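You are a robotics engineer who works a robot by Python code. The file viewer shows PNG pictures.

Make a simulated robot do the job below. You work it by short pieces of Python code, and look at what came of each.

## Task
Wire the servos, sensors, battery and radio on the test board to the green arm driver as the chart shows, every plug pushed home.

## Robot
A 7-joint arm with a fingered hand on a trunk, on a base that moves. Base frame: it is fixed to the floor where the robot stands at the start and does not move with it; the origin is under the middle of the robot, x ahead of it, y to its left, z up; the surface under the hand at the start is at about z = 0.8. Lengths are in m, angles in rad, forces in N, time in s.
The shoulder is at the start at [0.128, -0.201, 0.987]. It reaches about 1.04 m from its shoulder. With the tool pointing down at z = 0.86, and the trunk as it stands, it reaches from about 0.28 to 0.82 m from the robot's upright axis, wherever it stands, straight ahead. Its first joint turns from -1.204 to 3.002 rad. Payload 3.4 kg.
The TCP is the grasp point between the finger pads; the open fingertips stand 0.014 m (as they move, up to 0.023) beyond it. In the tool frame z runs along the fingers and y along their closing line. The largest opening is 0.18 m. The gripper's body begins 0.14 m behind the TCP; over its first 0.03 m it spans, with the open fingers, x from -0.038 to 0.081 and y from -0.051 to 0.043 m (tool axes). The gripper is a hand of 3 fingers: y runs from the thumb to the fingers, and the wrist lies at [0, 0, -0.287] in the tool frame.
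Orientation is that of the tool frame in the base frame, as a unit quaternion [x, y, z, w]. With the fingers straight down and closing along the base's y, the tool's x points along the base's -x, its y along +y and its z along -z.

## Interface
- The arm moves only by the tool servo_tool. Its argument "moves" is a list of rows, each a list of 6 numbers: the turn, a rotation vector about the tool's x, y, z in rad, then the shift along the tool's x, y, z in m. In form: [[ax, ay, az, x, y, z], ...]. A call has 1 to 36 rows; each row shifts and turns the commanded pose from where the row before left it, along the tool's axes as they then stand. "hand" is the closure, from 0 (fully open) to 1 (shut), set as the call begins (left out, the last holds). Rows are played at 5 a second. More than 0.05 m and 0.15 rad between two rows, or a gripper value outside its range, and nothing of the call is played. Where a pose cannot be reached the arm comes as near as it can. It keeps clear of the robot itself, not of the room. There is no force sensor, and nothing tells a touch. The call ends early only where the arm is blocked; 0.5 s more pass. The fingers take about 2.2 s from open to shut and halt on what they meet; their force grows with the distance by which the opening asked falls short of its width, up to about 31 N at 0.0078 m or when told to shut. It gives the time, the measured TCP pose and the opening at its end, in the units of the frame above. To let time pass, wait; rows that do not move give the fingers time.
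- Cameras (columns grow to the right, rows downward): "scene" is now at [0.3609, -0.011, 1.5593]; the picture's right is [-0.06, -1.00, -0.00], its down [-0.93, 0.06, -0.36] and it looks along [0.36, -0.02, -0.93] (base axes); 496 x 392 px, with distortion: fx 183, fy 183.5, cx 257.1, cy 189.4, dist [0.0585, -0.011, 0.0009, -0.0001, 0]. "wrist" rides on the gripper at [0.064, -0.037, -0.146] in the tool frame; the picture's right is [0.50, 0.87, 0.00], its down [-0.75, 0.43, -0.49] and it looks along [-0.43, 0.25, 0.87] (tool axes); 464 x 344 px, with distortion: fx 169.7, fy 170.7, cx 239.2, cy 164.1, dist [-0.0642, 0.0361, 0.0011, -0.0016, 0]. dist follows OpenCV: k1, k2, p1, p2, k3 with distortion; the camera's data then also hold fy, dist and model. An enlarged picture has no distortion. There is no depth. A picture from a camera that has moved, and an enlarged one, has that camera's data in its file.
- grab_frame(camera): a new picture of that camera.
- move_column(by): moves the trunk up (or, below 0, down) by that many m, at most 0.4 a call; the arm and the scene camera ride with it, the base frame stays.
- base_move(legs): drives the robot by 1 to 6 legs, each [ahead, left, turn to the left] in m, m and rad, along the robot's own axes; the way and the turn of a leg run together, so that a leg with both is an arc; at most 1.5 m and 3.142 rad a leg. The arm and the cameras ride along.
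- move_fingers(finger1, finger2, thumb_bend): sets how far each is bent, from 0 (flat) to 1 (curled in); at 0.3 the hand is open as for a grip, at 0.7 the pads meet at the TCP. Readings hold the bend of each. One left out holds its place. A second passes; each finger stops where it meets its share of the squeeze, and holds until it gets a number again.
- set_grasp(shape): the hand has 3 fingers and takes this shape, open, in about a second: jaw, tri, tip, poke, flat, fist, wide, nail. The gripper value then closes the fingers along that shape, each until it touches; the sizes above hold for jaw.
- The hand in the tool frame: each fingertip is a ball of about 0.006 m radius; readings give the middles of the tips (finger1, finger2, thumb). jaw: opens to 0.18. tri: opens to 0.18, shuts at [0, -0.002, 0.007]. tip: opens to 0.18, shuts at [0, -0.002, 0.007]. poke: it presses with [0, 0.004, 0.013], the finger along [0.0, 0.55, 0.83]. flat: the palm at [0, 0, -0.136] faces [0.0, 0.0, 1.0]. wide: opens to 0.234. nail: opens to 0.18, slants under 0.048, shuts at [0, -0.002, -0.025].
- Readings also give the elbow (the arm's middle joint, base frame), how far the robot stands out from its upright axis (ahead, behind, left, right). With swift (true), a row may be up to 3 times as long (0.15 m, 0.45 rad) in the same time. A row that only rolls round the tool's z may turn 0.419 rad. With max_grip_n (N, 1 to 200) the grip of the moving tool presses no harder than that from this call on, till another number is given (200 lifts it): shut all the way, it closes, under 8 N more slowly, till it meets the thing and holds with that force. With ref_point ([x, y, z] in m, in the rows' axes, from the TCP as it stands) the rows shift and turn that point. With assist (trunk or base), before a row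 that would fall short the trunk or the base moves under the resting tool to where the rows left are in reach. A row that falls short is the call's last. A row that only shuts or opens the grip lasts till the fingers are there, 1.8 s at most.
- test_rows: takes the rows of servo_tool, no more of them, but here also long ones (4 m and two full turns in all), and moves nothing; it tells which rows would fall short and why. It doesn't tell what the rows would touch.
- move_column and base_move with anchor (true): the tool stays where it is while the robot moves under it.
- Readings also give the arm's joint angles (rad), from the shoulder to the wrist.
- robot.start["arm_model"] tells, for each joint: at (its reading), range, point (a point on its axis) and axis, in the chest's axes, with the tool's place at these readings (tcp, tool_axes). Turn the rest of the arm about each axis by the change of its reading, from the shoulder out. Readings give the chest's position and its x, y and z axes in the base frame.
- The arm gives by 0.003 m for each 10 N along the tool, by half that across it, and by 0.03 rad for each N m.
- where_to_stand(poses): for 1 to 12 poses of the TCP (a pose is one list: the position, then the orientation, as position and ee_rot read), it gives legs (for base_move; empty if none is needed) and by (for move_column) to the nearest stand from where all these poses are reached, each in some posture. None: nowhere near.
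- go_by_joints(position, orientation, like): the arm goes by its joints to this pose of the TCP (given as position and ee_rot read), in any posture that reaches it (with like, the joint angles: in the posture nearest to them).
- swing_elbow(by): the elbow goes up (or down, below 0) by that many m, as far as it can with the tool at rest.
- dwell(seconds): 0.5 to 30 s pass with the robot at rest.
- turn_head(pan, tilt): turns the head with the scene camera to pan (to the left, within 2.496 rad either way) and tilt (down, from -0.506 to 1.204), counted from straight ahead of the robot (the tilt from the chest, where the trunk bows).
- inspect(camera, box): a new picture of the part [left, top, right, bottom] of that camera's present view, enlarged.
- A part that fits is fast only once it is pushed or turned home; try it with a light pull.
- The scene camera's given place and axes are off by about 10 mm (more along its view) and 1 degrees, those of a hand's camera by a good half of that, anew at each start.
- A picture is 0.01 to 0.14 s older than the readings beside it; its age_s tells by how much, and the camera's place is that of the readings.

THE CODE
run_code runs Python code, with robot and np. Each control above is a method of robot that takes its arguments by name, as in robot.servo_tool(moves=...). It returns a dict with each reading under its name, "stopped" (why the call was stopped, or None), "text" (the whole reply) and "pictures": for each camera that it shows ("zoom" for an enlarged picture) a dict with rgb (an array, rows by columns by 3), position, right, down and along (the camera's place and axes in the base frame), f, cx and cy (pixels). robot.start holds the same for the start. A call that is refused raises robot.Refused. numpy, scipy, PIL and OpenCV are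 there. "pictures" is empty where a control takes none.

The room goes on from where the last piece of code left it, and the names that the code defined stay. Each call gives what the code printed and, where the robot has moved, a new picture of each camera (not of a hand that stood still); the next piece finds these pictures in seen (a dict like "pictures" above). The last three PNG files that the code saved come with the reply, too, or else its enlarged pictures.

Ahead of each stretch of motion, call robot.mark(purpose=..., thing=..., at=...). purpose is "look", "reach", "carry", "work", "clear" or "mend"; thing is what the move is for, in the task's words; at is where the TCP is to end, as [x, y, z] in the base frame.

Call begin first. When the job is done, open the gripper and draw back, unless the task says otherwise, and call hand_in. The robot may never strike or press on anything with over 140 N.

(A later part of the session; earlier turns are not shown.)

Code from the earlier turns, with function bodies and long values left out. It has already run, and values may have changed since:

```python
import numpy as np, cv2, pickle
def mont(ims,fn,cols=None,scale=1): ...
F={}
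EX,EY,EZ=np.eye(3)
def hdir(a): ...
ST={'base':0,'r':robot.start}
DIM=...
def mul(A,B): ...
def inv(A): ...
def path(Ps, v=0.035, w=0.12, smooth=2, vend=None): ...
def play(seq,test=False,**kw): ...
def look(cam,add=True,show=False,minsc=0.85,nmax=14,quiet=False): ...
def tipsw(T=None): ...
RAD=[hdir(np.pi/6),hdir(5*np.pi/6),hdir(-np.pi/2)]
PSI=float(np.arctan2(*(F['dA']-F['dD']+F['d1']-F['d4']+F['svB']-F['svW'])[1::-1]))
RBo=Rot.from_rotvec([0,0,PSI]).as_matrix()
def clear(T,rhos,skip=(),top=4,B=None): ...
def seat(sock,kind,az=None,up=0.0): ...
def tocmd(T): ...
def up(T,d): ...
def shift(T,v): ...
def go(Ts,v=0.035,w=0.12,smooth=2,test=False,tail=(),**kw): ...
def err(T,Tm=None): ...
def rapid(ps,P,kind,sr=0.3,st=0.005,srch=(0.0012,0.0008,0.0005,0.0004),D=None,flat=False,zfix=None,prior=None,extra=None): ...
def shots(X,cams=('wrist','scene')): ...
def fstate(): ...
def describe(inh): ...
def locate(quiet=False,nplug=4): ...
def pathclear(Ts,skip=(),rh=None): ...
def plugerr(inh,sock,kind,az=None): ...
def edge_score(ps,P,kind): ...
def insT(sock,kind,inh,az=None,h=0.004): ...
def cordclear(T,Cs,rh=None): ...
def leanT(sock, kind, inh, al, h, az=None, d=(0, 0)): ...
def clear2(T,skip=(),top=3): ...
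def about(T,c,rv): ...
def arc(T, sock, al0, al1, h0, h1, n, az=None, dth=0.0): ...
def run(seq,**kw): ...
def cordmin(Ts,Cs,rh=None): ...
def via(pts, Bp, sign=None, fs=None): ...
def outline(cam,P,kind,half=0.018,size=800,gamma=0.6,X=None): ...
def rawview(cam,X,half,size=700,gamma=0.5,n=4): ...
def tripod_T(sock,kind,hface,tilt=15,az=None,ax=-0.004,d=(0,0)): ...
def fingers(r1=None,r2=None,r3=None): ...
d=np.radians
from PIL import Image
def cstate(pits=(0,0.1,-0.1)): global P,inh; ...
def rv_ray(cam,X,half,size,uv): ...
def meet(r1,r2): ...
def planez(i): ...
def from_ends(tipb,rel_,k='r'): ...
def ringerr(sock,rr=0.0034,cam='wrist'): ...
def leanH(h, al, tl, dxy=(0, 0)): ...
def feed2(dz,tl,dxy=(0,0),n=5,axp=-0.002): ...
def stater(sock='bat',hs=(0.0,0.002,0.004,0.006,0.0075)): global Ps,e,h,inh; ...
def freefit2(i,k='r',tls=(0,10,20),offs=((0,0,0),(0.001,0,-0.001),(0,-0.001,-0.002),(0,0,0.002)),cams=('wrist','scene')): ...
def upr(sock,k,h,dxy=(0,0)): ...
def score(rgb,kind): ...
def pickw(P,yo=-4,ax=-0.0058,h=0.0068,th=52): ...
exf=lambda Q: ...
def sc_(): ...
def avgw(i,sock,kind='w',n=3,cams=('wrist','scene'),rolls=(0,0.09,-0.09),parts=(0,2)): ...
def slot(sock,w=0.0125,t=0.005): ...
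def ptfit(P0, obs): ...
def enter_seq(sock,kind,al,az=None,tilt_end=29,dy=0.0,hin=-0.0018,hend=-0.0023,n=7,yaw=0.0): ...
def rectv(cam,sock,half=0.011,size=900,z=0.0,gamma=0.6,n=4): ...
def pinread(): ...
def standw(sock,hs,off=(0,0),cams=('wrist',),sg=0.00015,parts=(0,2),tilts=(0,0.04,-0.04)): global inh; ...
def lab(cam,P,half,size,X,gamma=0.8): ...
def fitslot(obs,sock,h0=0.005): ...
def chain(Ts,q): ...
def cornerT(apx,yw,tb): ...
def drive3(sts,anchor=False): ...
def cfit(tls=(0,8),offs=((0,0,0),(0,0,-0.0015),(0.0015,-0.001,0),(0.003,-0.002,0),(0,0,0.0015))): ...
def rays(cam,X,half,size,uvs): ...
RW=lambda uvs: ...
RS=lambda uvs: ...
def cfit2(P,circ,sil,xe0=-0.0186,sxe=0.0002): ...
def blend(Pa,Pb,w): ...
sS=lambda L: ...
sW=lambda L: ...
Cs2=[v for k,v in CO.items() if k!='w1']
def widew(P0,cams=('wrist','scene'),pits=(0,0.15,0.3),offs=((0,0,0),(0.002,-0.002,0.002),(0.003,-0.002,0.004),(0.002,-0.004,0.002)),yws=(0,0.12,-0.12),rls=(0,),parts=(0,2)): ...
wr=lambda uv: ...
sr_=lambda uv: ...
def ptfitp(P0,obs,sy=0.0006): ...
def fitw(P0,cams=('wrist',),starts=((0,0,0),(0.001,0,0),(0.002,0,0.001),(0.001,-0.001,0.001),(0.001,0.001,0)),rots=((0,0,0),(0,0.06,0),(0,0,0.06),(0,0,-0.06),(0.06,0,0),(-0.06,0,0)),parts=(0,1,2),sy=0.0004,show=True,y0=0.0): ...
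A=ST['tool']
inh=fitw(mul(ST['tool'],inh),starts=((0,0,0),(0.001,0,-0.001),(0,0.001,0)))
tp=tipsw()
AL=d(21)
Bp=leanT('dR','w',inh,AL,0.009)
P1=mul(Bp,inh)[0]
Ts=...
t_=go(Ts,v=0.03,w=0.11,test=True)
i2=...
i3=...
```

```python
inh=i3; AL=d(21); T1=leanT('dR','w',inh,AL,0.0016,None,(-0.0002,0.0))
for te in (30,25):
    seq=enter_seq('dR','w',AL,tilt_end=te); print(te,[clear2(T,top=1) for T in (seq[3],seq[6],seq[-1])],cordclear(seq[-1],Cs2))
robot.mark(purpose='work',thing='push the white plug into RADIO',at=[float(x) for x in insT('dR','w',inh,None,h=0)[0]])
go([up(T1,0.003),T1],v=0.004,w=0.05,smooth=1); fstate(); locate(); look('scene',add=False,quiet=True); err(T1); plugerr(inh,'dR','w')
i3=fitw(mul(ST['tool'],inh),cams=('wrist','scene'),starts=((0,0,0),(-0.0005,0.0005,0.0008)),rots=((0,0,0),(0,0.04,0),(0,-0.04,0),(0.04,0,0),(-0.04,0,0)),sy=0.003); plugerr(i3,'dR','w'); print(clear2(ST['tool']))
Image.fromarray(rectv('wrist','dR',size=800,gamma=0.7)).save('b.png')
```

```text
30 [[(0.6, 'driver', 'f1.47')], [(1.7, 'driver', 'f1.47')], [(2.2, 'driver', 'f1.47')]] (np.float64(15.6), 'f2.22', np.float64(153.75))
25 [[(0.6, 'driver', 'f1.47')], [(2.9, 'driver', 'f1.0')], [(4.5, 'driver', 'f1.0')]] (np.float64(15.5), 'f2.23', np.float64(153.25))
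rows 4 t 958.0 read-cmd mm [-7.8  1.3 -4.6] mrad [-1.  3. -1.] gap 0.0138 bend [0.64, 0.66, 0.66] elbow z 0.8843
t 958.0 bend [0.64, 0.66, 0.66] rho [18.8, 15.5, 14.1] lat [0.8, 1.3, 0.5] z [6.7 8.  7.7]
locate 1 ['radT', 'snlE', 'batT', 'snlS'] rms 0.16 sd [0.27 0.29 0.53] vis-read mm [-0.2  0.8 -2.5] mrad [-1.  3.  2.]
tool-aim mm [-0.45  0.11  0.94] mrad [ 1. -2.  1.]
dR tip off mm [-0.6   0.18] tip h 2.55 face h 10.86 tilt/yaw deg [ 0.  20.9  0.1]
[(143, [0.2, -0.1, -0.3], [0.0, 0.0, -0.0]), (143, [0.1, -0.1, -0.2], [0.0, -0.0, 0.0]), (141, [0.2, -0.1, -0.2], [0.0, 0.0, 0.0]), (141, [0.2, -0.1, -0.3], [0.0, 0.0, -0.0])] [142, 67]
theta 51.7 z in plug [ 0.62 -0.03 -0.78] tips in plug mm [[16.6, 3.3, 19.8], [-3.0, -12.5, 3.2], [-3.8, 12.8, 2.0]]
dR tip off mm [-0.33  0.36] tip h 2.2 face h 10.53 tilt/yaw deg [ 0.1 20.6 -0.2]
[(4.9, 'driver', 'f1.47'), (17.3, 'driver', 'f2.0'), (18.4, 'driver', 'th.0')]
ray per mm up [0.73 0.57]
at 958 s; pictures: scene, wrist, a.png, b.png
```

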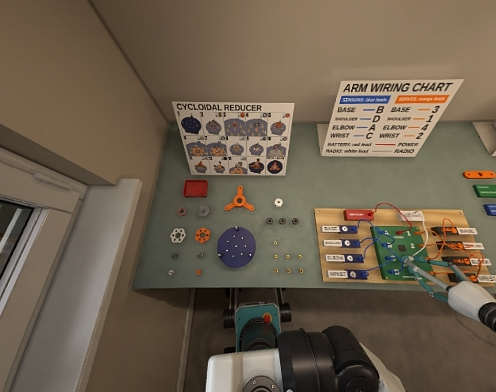

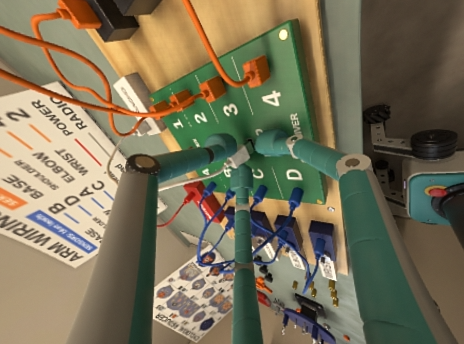

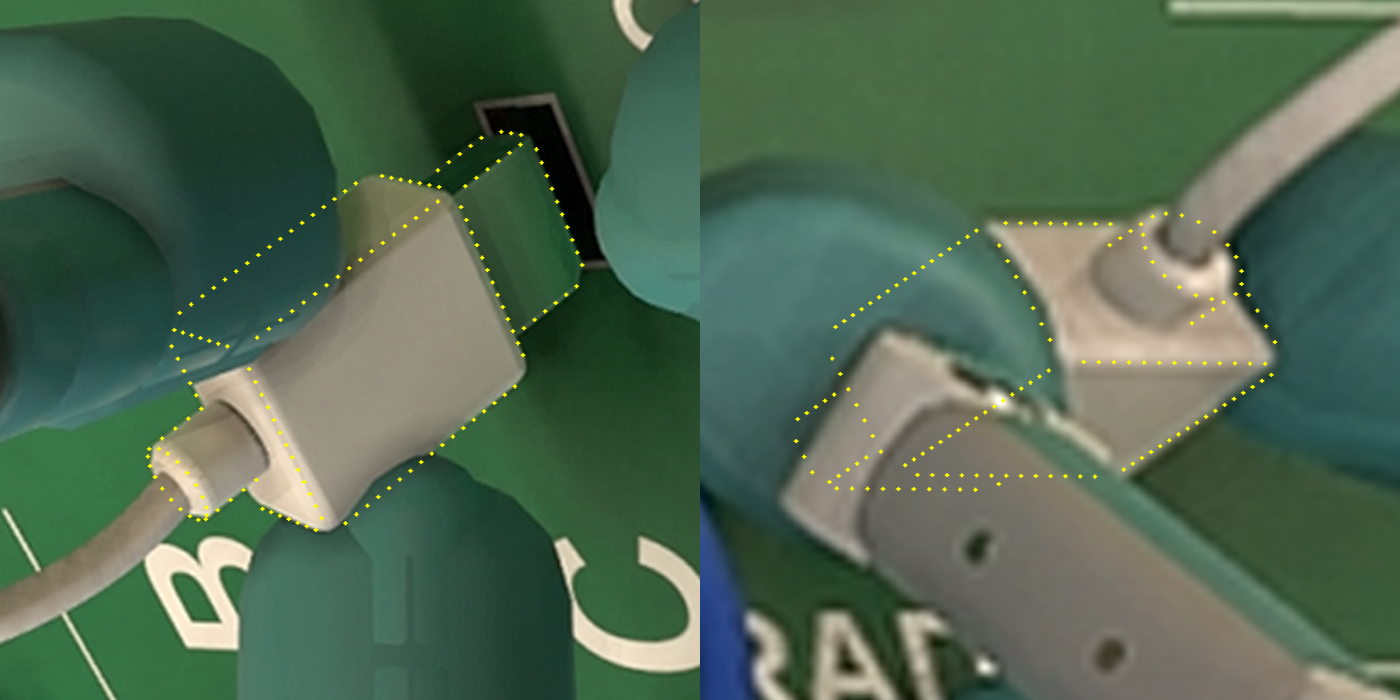

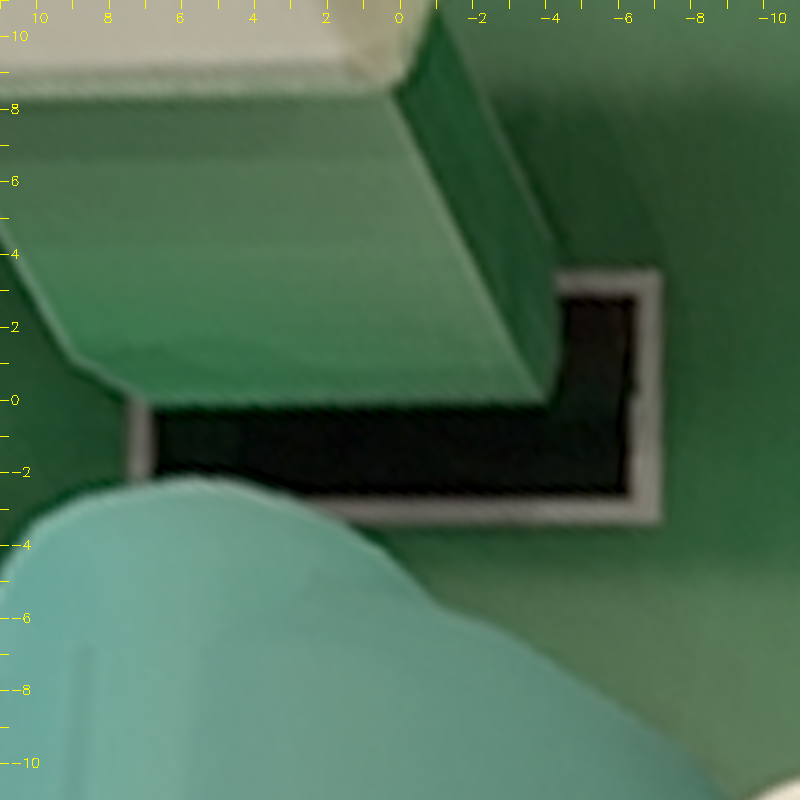

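```python
inh=mul(inv(ST['tool']),blend(mul(ST['tool'],inh),mul(ST['tool'],i3),0.6)); Zb=ST['err'][0][2]
seq=[leanT('dR','w',inh,d(a_),h_,None,(x_,0.00015)) for a_,h_,x_ in ((21.3,0.001,0.0001),(21.6,0.0,0.0001),(22,-0.001,-0.0001),(22,-0.0019,-0.0002))]; print([clear2(T,top=1) for T in seq])
run(seq); fstate(); print('give',round((ST['err'][0][2]-Zb)*1e3,1)); locate(); look('scene',add=False,quiet=True); plugerr(inh,'dR','w')
i3=fitw(mul(ST['tool'],inh),cams=('wrist','scene'),starts=((0,0,0),(-0.0005,0.0005,0.0008)),rots=((0,0,0),(0,0.04,0),(0,-0.04,0)),sy=0.003,parts=(0,2)); plugerr(i3,'dR','w'); print(clear2(ST['tool']))
Image.fromarray(rectv('wrist','dR',size=800,gamma=0.6)).save('b.png')
```

```text
[[(3.9, 'driver', 'f1.47')], [(3.0, 'driver', 'f1.47')], [(2.3, 'driver', 'f1.47')], [(1.4, 'driver', 'f1.47')]]
rows 4 t 959.2 read-cmd mm [-7.3  0.9 -5.3] mrad [-4. -2.  0.] gap 0.0139 bend [0.64, 0.66, 0.66] elbow z 0.8866
t 959.2 bend [0.64, 0.66, 0.66] rho [18.8, 15.5, 14.1] lat [0.8, 1.3, 0.5] z [6.7 8.  7.7]
give -0.7
locate 1 ['radT', 'snlE', 'batT', 'snlS'] rms 0.12 sd [0.26 0.29 0.52] vis-read mm [-0.1  1.2 -1.2] mrad [0. 0. 1.]
dR tip off mm [0.45 0.  ] tip h -1.22 face h 7.05 tilt/yaw deg [-0.2 21.6  0. ]
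[(111, [-0.1, -0.0, -0.4], [6.0, 1.0, -1.0]), (110, [-0.1, -0.0, -0.4], [6.0, 1.0, -1.0]), (110, [-0.1, -0.0, -0.4], [6.0, 1.0, -1.0]), (110, [-0.1, -0.0, -0.4], [6.0, 1.0, -1.0])] [106, 67]
theta 51.1 z in plug [ 0.63 -0.1  -0.77] tips in plug mm [[16.6, 5.4, 19.8], [-2.8, -12.2, 4.7], [-3.8, 12.9, 1.0]]
dR tip off mm [1.1  0.23] tip h -1.38 face h 6.93 tilt/yaw deg [-0.7 20.9 -5.8]
[(1.8, 'driver', 'f1.47'), (13.6, 'driver', 'f2.0'), (14.8, 'driver', 'th.0')]
ray per mm up [0.71 0.57]
at 959 s; pictures: scene, wrist, a.png, b.png
```

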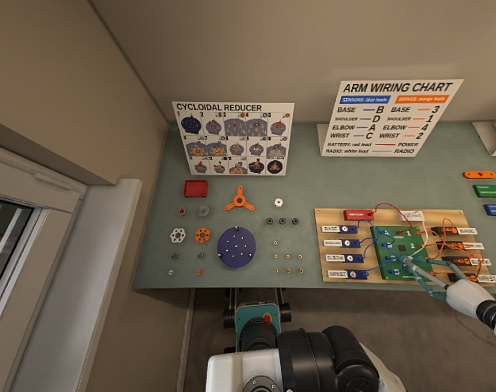

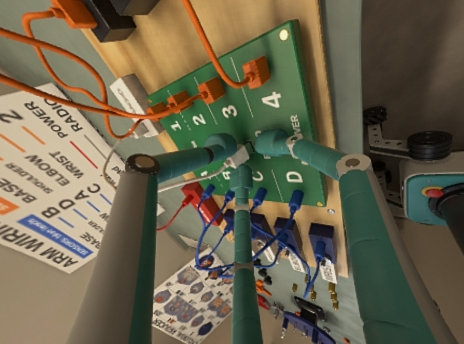

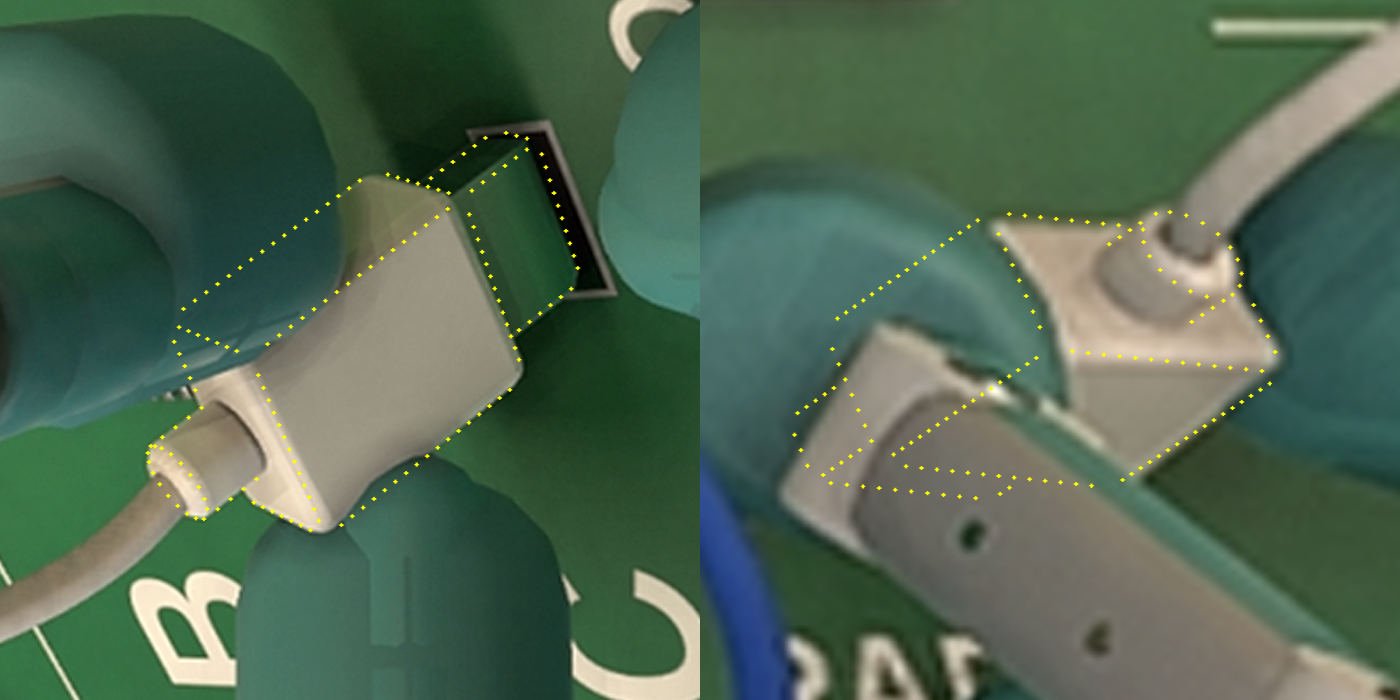

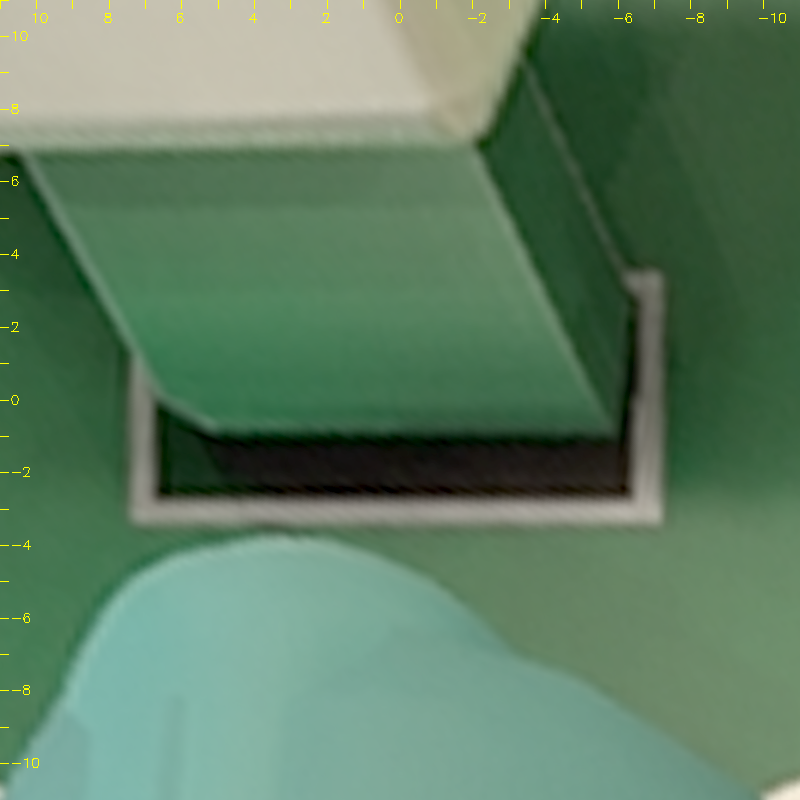

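```python
Zb=ST['err'][0][2]; AL=d(21.5); T0=leanT('dR','w',inh,AL,-0.0023,None,(-0.0007,0.0001))
dth=np.arccos(-T0[1][2,2])-d(25); seq=[T0]+arc(T0,'dR',AL,d(0),-0.0023,-0.0033,8,None,dth); print([clear2(T,top=1)[0][0] for T in seq],np.degrees(dth)); t_=play([tocmd(T) for T in seq],test=True); print(t_)
if t_.startswith('every'):
    run(seq,max_grip_n=6); fstate(); print('give',round((ST['err'][0][2]-Zb)*1e3,1)); locate(); look('scene',add=False,quiet=True)
    Pg=about(seat('dR','w',None,0.0068),F['dR'],hdir(PSI+np.pi/2)*d(3))
    i3=fitw(Pg,cams=('wrist','scene'),starts=((0,0,0),(-0.001,0,0),(0.001,0,0)),rots=((0,0,0),(0,0.07,0),(0,-0.07,0),(0,-0.14,0)),sy=0.003,parts=(0,2)); plugerr(i3,'dR','w'); print(clear2(ST['tool']))
    Image.fromarray(rectv('wrist','dR',size=800,gamma=0.6)).save('b.png')
```

```text
[0.7, 1.3, 2.0, 2.4, 2.7, 3.1, 3.3, 3.6, 3.8] 5.3321806398541725
every row is in reach
rows 9 t 961.4 read-cmd mm [-7.2  1.7 -5.1] mrad [-5.  1. -4.] gap 0.014 bend [0.64, 0.66, 0.67] elbow z 0.9063
t 961.4 bend [0.64, 0.66, 0.67] rho [18.8, 14.1, 14.0] lat [0.8, -0.5, -0.2] z [6.7 7.9 8.5]
give 0.2
locate 1 ['radT', 'snlE', 'snlS'] rms 0.29 sd [0.32 0.34 0.7 ] vis-read mm [-0.2  0.1 -2.1] mrad [ 1. -2.  1.]
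[(96, [-0.6, 0.1, 0.5], [-3.0, 4.0, 0.0]), (94, [-0.6, 0.2, 0.6], [-2.0, 4.0, 0.0]), (92, [-0.7, 0.3, 0.6], [-3.0, 4.0, 0.0]), (91, [-0.7, 0.3, 0.6], [-3.0, 5.0, -0.0])] [87, 53]
theta 23.7 z in plug [ 0.92 -0.   -0.4 ] tips in plug mm [[7.8, 1.7, 28.1], [-0.9, -12.3, 5.4], [-1.4, 12.1, 2.6]]
dR tip off mm [ 0.85 -0.12] tip h -1.54 face h 7.36 tilt/yaw deg [-0.  -1.3  2.8]
[(3.1, 'driver', 'f1.0'), (12.4, 'driver', 'f2.0'), (12.7, 'driver', 'th.0')]
ray per mm up [0.67 0.54]
at 961 s; pictures: scene, wrist, a.png, b.png
```

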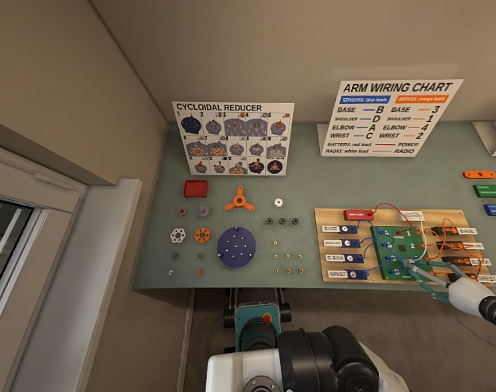

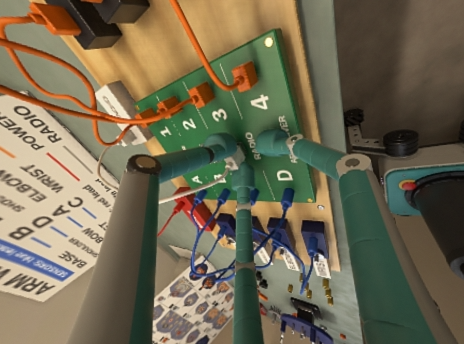

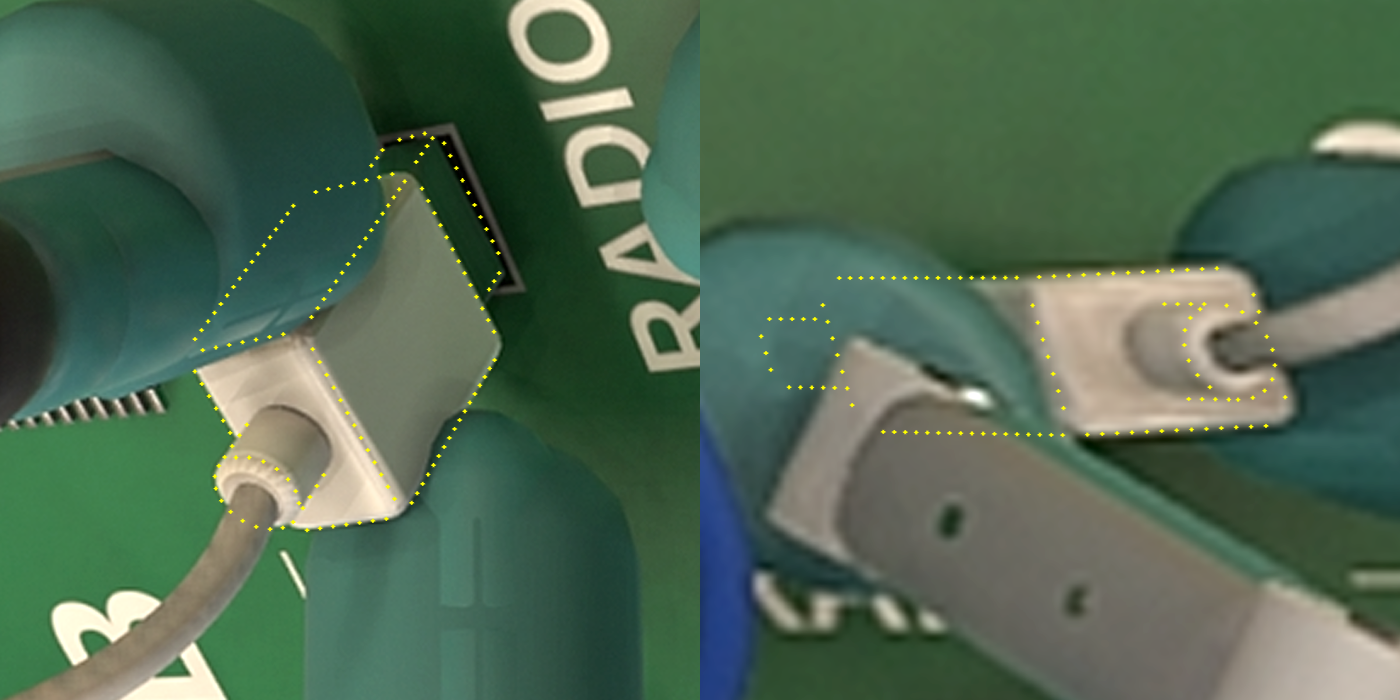

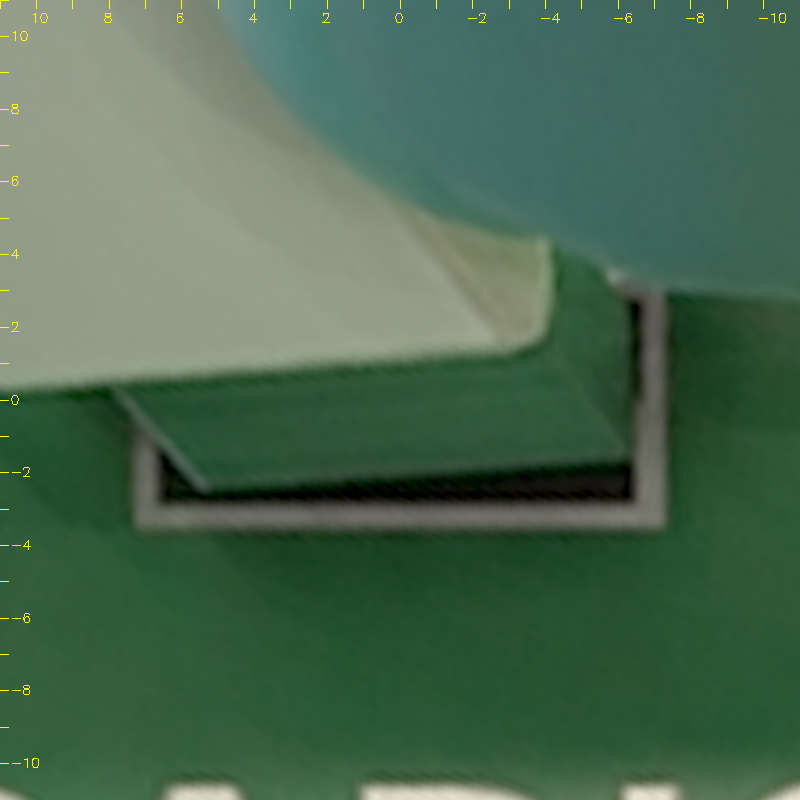

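```python
inh=i3; A=ST['tool']; Z0=ST['err'][0][2]; c=F['dR']+EZ*0.02
T1=shift(about(A,c,-EZ*d(2)),RBo@np.array([0.0001,0,-0.0003])); T2=shift(about(A,c,-EZ*d(4)),RBo@np.array([0.0002,0,-0.0008]))
run([T1,T2],max_grip_n=12); fingers(0.0135,0.0085,0.0085); print('give',round((ST['err'][0][2]-Z0)*1e3,1)); locate(); look('scene',add=False,quiet=True)
def wstate(h0):
    Pg=seat('dR','w',None,h0); i=fitw(Pg,cams=('wrist','scene'),starts=((0,0,0),(-0.0012,0,0),(0.0012,0,0)),rots=((0,0,0),(0,0.06,0),(0,-0.06,0),(0.05,0,0),(-0.05,0,0)),sy=0.003,parts=(0,2)); plugerr(i,'dR','w'); print(clear2(ST['tool']))
    Image.fromarray(rectv('wrist','dR',size=700,gamma=0.6)).save('b.png'); return i
i3=wstate(0.007)
```

```text
rows 2 t 962.3 read-cmd mm [-7.2  1.6 -6.3] mrad [-4.  4. -2.] gap 0.0133 bend [0.64, 0.67, 0.67] elbow z 0.9078
read-cmd [-7.3  1.6 -6.2] None
t 963.1 bend [0.66, 0.66, 0.68] rho [15.0, 13.9, 13.1] lat [0.8, 0.3, -0.1] z [7.3 7.7 7.8]
give -1.1
locate 1 ['radT', 'snlE', 'batT', 'snlS'] rms 0.19 sd [0.27 0.32 0.53] vis-read mm [-0.9  0.2 -0.4] mrad [ 0. -2.  2.]
[(86, [-0.4, -0.2, 1.1], [1.0, 5.0, 2.0]), (78, [-0.0, -0.5, 0.8], [1.0, 4.0, 2.0]), (76, [0.0, -0.5, 0.7], [1.0, 4.0, 2.0]), (72, [1.6, -0.6, -0.6], [-4.0, 2.0, -3.0])] [76, 50]
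theta 20.1 z in plug [ 0.94 -0.03 -0.34] tips in plug mm [[5.7, 1.3, 23.9], [-1.6, -11.5, 3.9], [-1.3, 11.7, 2.5]]
dR tip off mm [ 0.43 -0.33] tip h -1.47 face h 7.4 tilt/yaw deg [-1.6 -4.7 -0.7]
[(3.9, 'driver', 'f1.0'), (12.3, 'driver', 'f2.0'), (12.8, 'driver', 'th.0')]
ray per mm up [0.71 0.5 ]
at 963 s; pictures: scene, wrist, a.png, b.png
```

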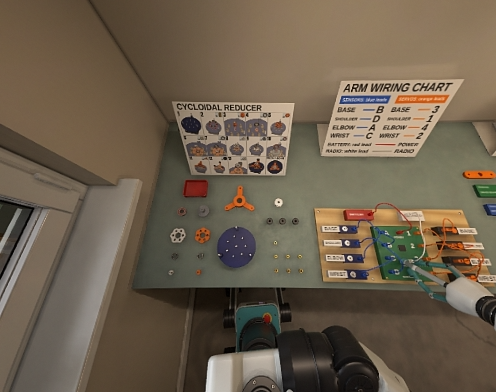

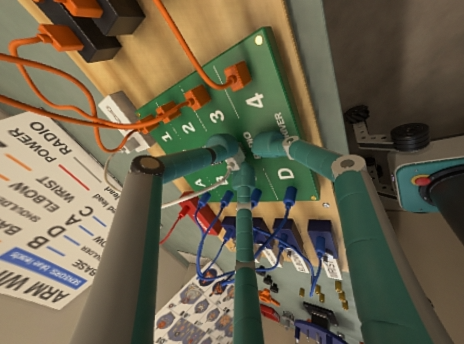

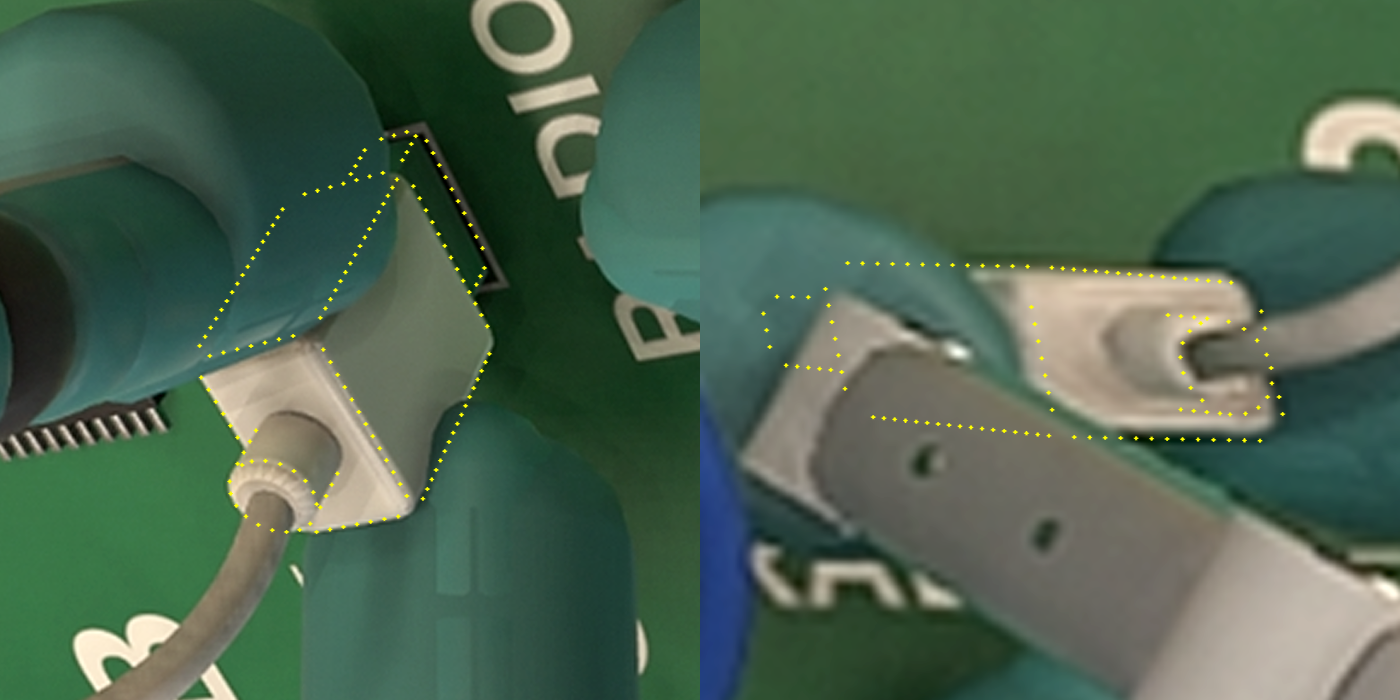

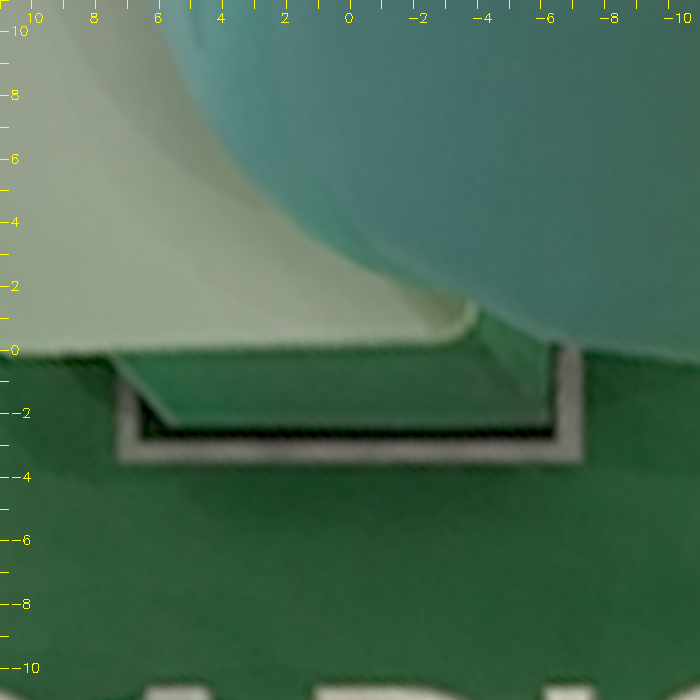

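```python
inh=i3; fingers(0.0065,None,None); A=ST['tool']; Z0=-0.0062
seq=[shift(A,RBo@np.array(v)*1e-3) for v in ((0.7,-0.2,-0.5),(1.2,-0.3,-1.6),(1.3,-0.3,-3.0),(1.3,-0.3,-4.5),(1.3,-0.3,-6.0),(1.3,-0.3,-7.2))]; print(clear2(up(seq[-1],0.003)))
run(seq,max_grip_n=15); fstate(); print('give',round((ST['err'][0][2]-Z0)*1e3,1)); locate(); look('scene',add=False,quiet=True); plugerr(inh,'dR','w')
i3=wstate(0.0045)
```

```text
read-cmd [-7.1  1.7 -6.7] None
t 964.0 bend [0.69, 0.66, 0.67] rho [8.6, 15.3, 13.1] lat [-1.1, -0.7, -0.0] z [6.5 8.3 7.1]
[(3.1, 'driver', 'f1.0'), (7.8, 'driver', 'f2.0'), (9.3, 'driver', 'th.0')]
rows 6 t 965.8 read-cmd mm [-9.7  1.4 -3.6] mrad [-3.  1.  0.] gap 0.0044 bend [0.69, 0.66, 0.67] elbow z 0.9051
t 965.8 bend [0.69, 0.66, 0.67] rho [8.6, 15.3, 13.1] lat [-1.1, -0.7, -0.0] z [6.5 8.3 7.1]
give 2.6
locate 1 ['radT', 'snlE', 'batT', 'snlS'] rms 0.18 sd [0.26 0.31 0.52] vis-read mm [ 0.3  1.6 -1.1] mrad [-0. -0.  0.]
dR tip off mm [0.83 0.61] tip h -6.7 face h 2.17 tilt/yaw deg [-1.6 -4.8 -0.7]
[(77, [1.2, -1.2, -0.1], [-7.0, 3.0, -5.0]), (75, [1.1, -1.2, -0.1], [-7.0, 3.0, -5.0]), (75, [1.2, -1.3, -0.1], [-6.0, 4.0, -3.0]), (72, [1.0, -1.1, -0.0], [-7.0, 4.0, -4.0])] [73, 41]
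theta 22.2 z in plug [ 0.93  0.12 -0.36] tips in plug mm [[4.1, 0.9, 19.1], [1.8, -13.6, 3.3], [-2.0, 11.1, 5.3]]
dR tip off mm [1.16 2.76] tip h -5.46 face h 3.39 tilt/yaw deg [ 4.5 -3.5  6.7]
[(2.0, 'driver', 'f1.0'), (6.7, 'driver', 'f2.0'), (8.2, 'driver', 'th.0')]
ray per mm up [0.74 0.51]
at 966 s; pictures: scene, wrist, a.png, b.png
```

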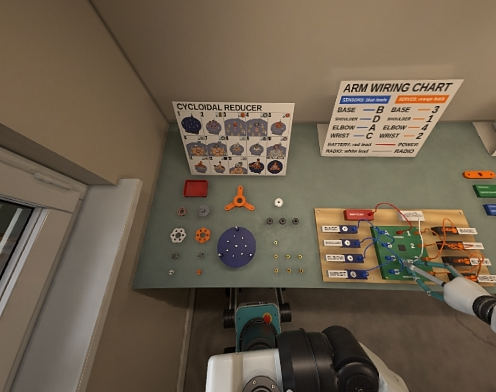

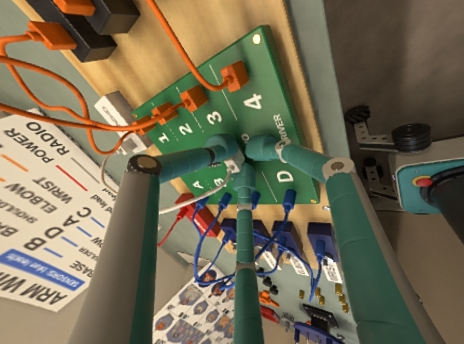

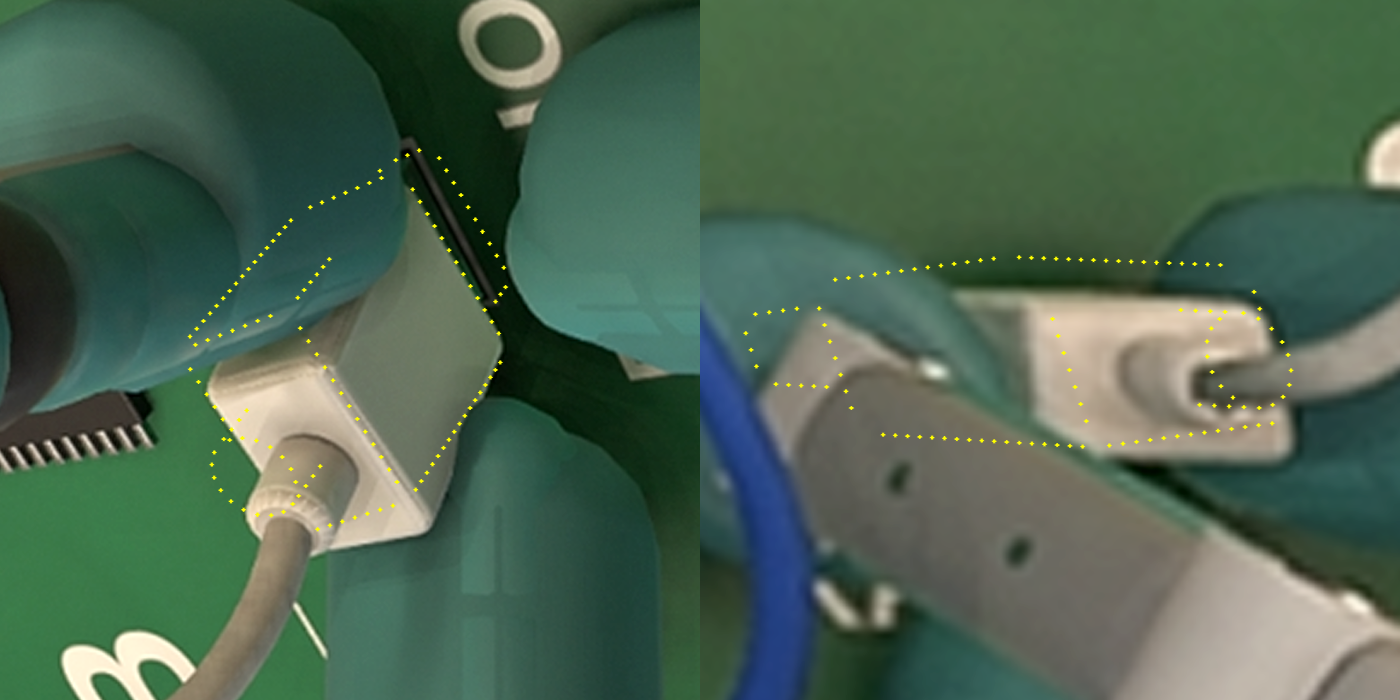

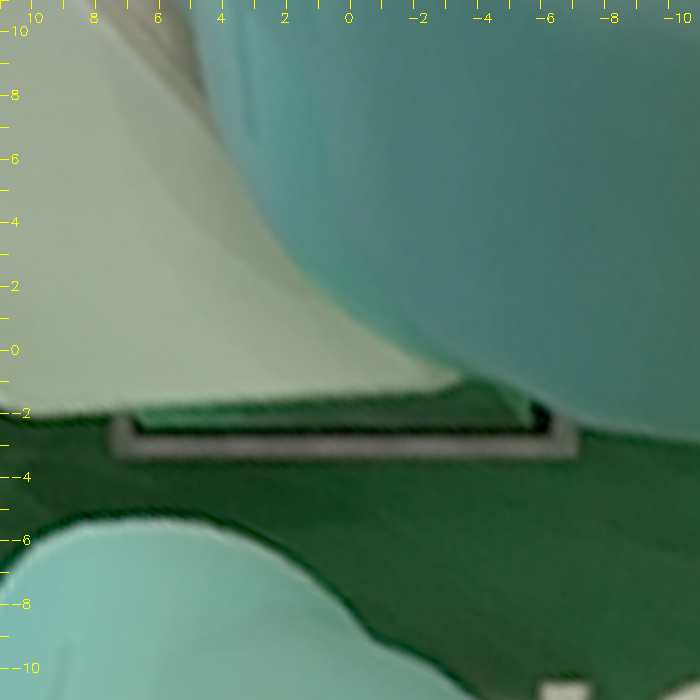

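```python
def slotfit(hs,tls=((0,0),(-0.08,0),(-0.14,0),(-0.08,0.05),(-0.08,-0.05)),cams=('wrist','scene'),sock='dR',show=True):
    ST['parts']=(0,2); ps=shots(seat(sock,'w',None,hs[0])[0],cams); out=[]
    def ex(Q):
        a=Q[1][:,0]; c=Q[0]+a*(F[sock][2]-0.001-Q[0][2])/a[2]; return np.r_[np.repeat((c-F[sock])[:2]/0.0003/4,16),np.full(16,(Q[1][:,1]@RBo[:,0])/0.03/4)]
    for h_ in hs:
        for tx,ty in tls:
            S=about(seat(sock,'w',None,h_),F[sock],RBo@np.array([-ty,tx,0])); Pc,info,E=rapid(ps,S,'w',extra=ex,srch=(0.0015,0.001,0.0007,0.0005,0.0004),sr=0.2,st=0.01); out.append((edge_score(ps,Pc,'w'),Pc,info))
    out.sort(key=lambda a:-a[0]); fh=lambda Q:(Q[0]+Q[1][:,0]*DIM['w']['L']/2-F[sock])[2]; Ps=out[0][1]
    print([(round(o[0]),round(float(fh(o[1]))*1e3,1),np.degrees(-o[1][1][:,0]@RBo)[:2].round(1).tolist()) for o in out[:5]],out[0][2]['n']); i=mul(inv(ST['tool']),Ps); describe(i); print(clear2(ST['tool']))
    if show: mont([outline(c_,Ps,'w',0.022,700,gamma=0.9) for c_ in ('wrist','scene')],'a.png')
    return i,Ps,fh(Ps)
i3,Ps,h=slotfit((0.004,0.0055,0.007))
```

```text
[(97, 5.7, [-6.7, 3.9]), (96, 5.7, [-6.7, 3.9]), (94, 5.8, [-6.8, 3.8]), (83, 5.6, [-6.0, 4.9]), (70, 6.6, [-7.2, -1.1])] [95, 39]
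theta 18.6 z in plug [ 0.95 -0.06 -0.31] tips in plug mm [[5.8, 1.8, 17.4], [2.0, -13.6, 2.8], [2.1, 11.4, 2.4]]
[(2.0, 'driver', 'f1.0'), (6.7, 'driver', 'f2.0'), (8.2, 'driver', 'th.0')]
at 966 s; pictures: a.png
```

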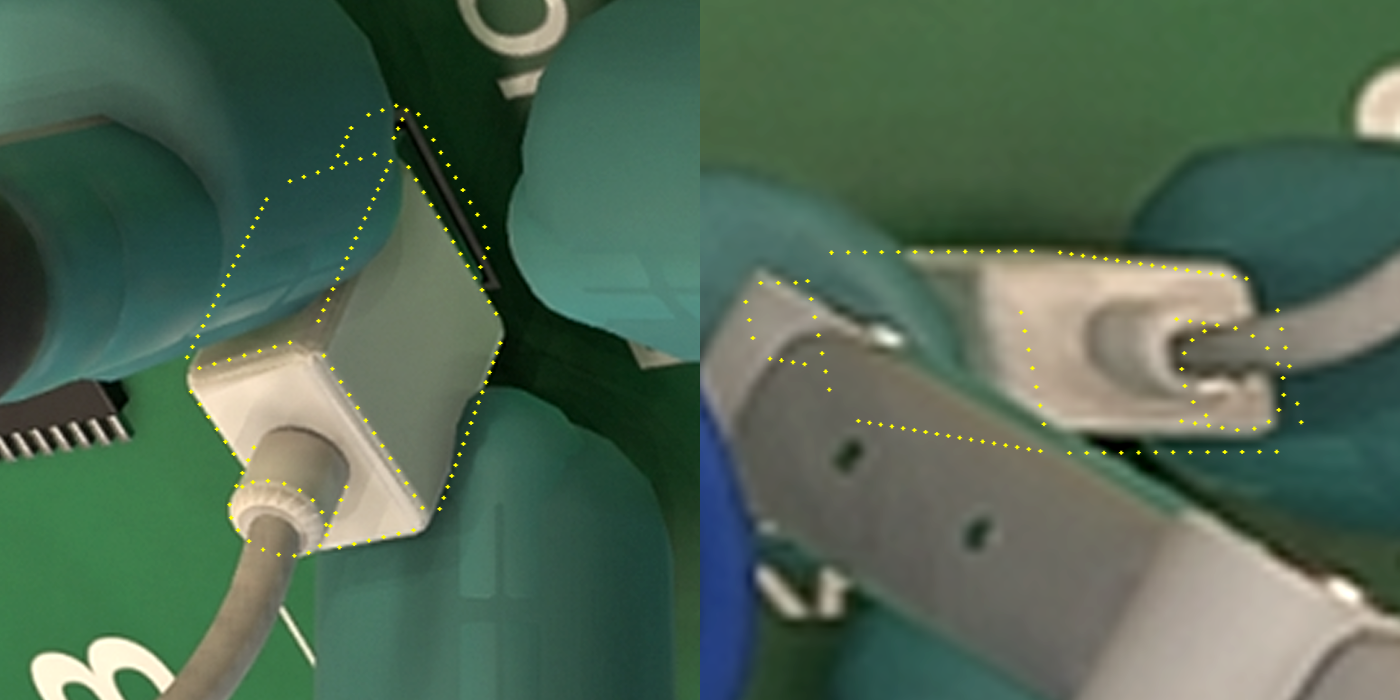

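```python
A=ST['tool']; g=0.0026; run([shift(A,RBo@np.array([0.0006,-0.0004,0.0013])),shift(A,RBo@np.array([0.0009,-0.0008,g]))]); print('give',round((ST['err'][0][2]-Z0)*1e3,1))
fingers(0.0095,0.018,0.018); locate(); look('scene',add=False,quiet=True)
i3,Ps,h=slotfit((0.004,0.0055,0.007),tls=((0,0),(-0.06,0),(-0.12,0),(-0.08,0.06),(0.05,0))); print(np.degrees(np.arccos(-ST['tool'][1][2,2])),np.degrees(np.arctan2(ST['tool'][1][1,2],ST['tool'][1][0,2])))
```

```text
rows 2 t 966.8 read-cmd mm [-9.1  1.8 -6.7] mrad [-3.  0.  1.] gap 0.0039 bend [0.69, 0.66, 0.68] elbow z 0.9046
give -0.5
read-cmd [-8.5  1.6 -5.9] None
t 967.8 bend [0.68, 0.64, 0.63] rho [9.5, 19.8, 19.7] lat [0.3, 0.1, -0.5] z [6.9 6.6 6.6]
locate 1 ['radT', 'snlE', 'batT', 'snlS'] rms 0.17 sd [0.26 0.31 0.52] vis-read mm [ 0.   0.8 -1.3] mrad [ 1. -1.  0.]
[(163, 4.7, [-0.6, 1.1]), (163, 4.8, [-0.6, 1.1]), (162, 4.8, [-0.6, 1.1]), (162, 4.8, [-0.6, 1.1]), (161, 4.8, [-0.1, 1.8])] [159, 74]
theta 24.1 z in plug [ 0.91 -0.01 -0.41] tips in plug mm [[7.3, 2.1, 18.5], [-0.7, -15.9, 1.9], [-1.3, 17.9, -0.4]]
[(1.4, 'driver', 'f1.0'), (9.2, 'driver', 'f2.0'), (10.3, 'driver', 'th.0')]
24.718723022018164 6.0900107151383445
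at 968 s; pictures: scene, wrist, a.png
```

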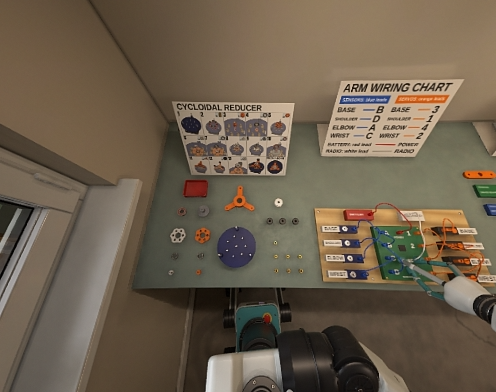

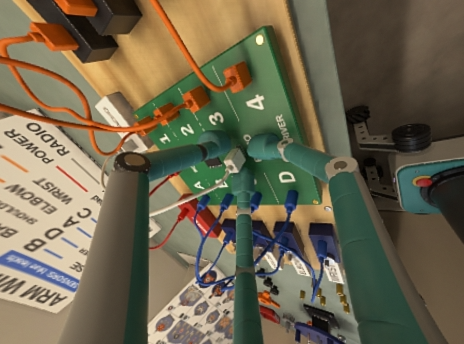

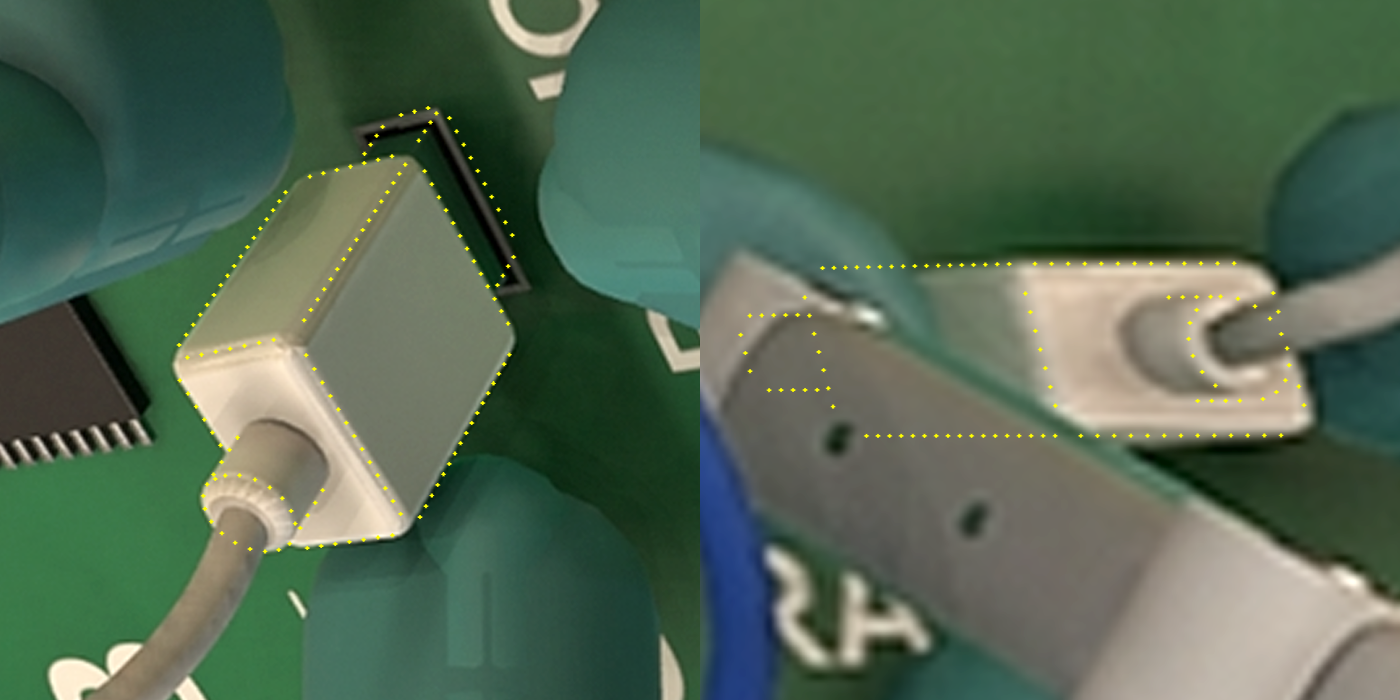

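```python
T3=tripod_T('dR','w',h,19,PSI,-0.0032,d=(-0.006,0.0002))
for rh in ([0.0045,0.0143,0.0143],[0.0095,0.0198,0.0198]):
    tp=np.array([RAD[i]*rh[i]+[0,0,(0.004,0.007,0.007)[i]] for i in range(3)])@T3[1].T+T3[0]; print(((tp-Ps[0])@Ps[1]*1e3).round(1).tolist())
print(clear(up(T3,-h-0.001),[0.0045,0.0143,0.0143],top=3),cordclear(T3,Cs2,[0.01,0.02,0.02])); t_=go([T3],v=0.004,w=0.05,smooth=1,test=True); print(t_)
if t_.startswith('every'):
    go([T3],v=0.004,w=0.05,smooth=1); fstate(); locate(); look('scene',add=False,quiet=True); err(T3); Z0=ST['err'][0][2]; print(ST['r']['joint angles'])
    i3,Ps,h=slotfit((0.004,0.0055),tls=((0,0),(-0.04,0),(0.04,0)))
```

```text
[[-4.7, 0.7, 12.1], [-5.7, -11.6, -0.0], [-5.3, 13.1, 0.1]]
[[-3.1, 0.6, 16.8], [-6.7, -16.3, -2.7], [-6.1, 17.9, -2.4]]
[(4.8, 'driver', 'f1.0'), (24.2, 'in_dC', 'f2.50'), (24.4, 'cab_dC', 'f2.16')] (np.float64(15.9), 'f2.25', np.float64(151.5))
every row is in reach
rows 4 t 968.8 read-cmd mm [-8.8  2.1 -7.2] mrad [-3. -3. -0.] gap 0.0124 bend [0.68, 0.64, 0.63] elbow z 0.9303
t 968.8 bend [0.68, 0.64, 0.63] rho [9.5, 19.8, 19.7] lat [0.3, 0.1, -0.5] z [6.9 6.6 6.6]
locate 1 ['snlE', 'snlS'] rms 0.18 sd [0.54 0.61 1.08] vis-read mm [ 0.4 -0.  -0.9] mrad [-1.  1. -0.]
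tool-aim mm [ 0.04 -0.38 -0.96] mrad [-1. -7. -1.]
[-0.873, 0.925, 1.89, 2.084, -1.445, 1.831, 1.009]
[(103, 3.8, [0.5, 1.9]), (103, 4.1, [0.1, 1.4]), (103, 4.0, [0.2, 1.5]), (103, 3.9, [0.3, 1.7]), (102, 3.9, [0.3, 1.8])] [150, 0]
theta 19.9 z in plug [ 0.94 -0.03 -0.34] tips in plug mm [[0.1, 1.0, 16.3], [-7.4, -15.5, -2.0], [-6.4, 18.4, -2.1]]
[(8.0, 'driver', 'f1.0'), (14.7, 'driver', 'f2.0'), (14.8, 'driver', 'th.0')]
at 969 s; pictures: scene, wrist, a.png
```

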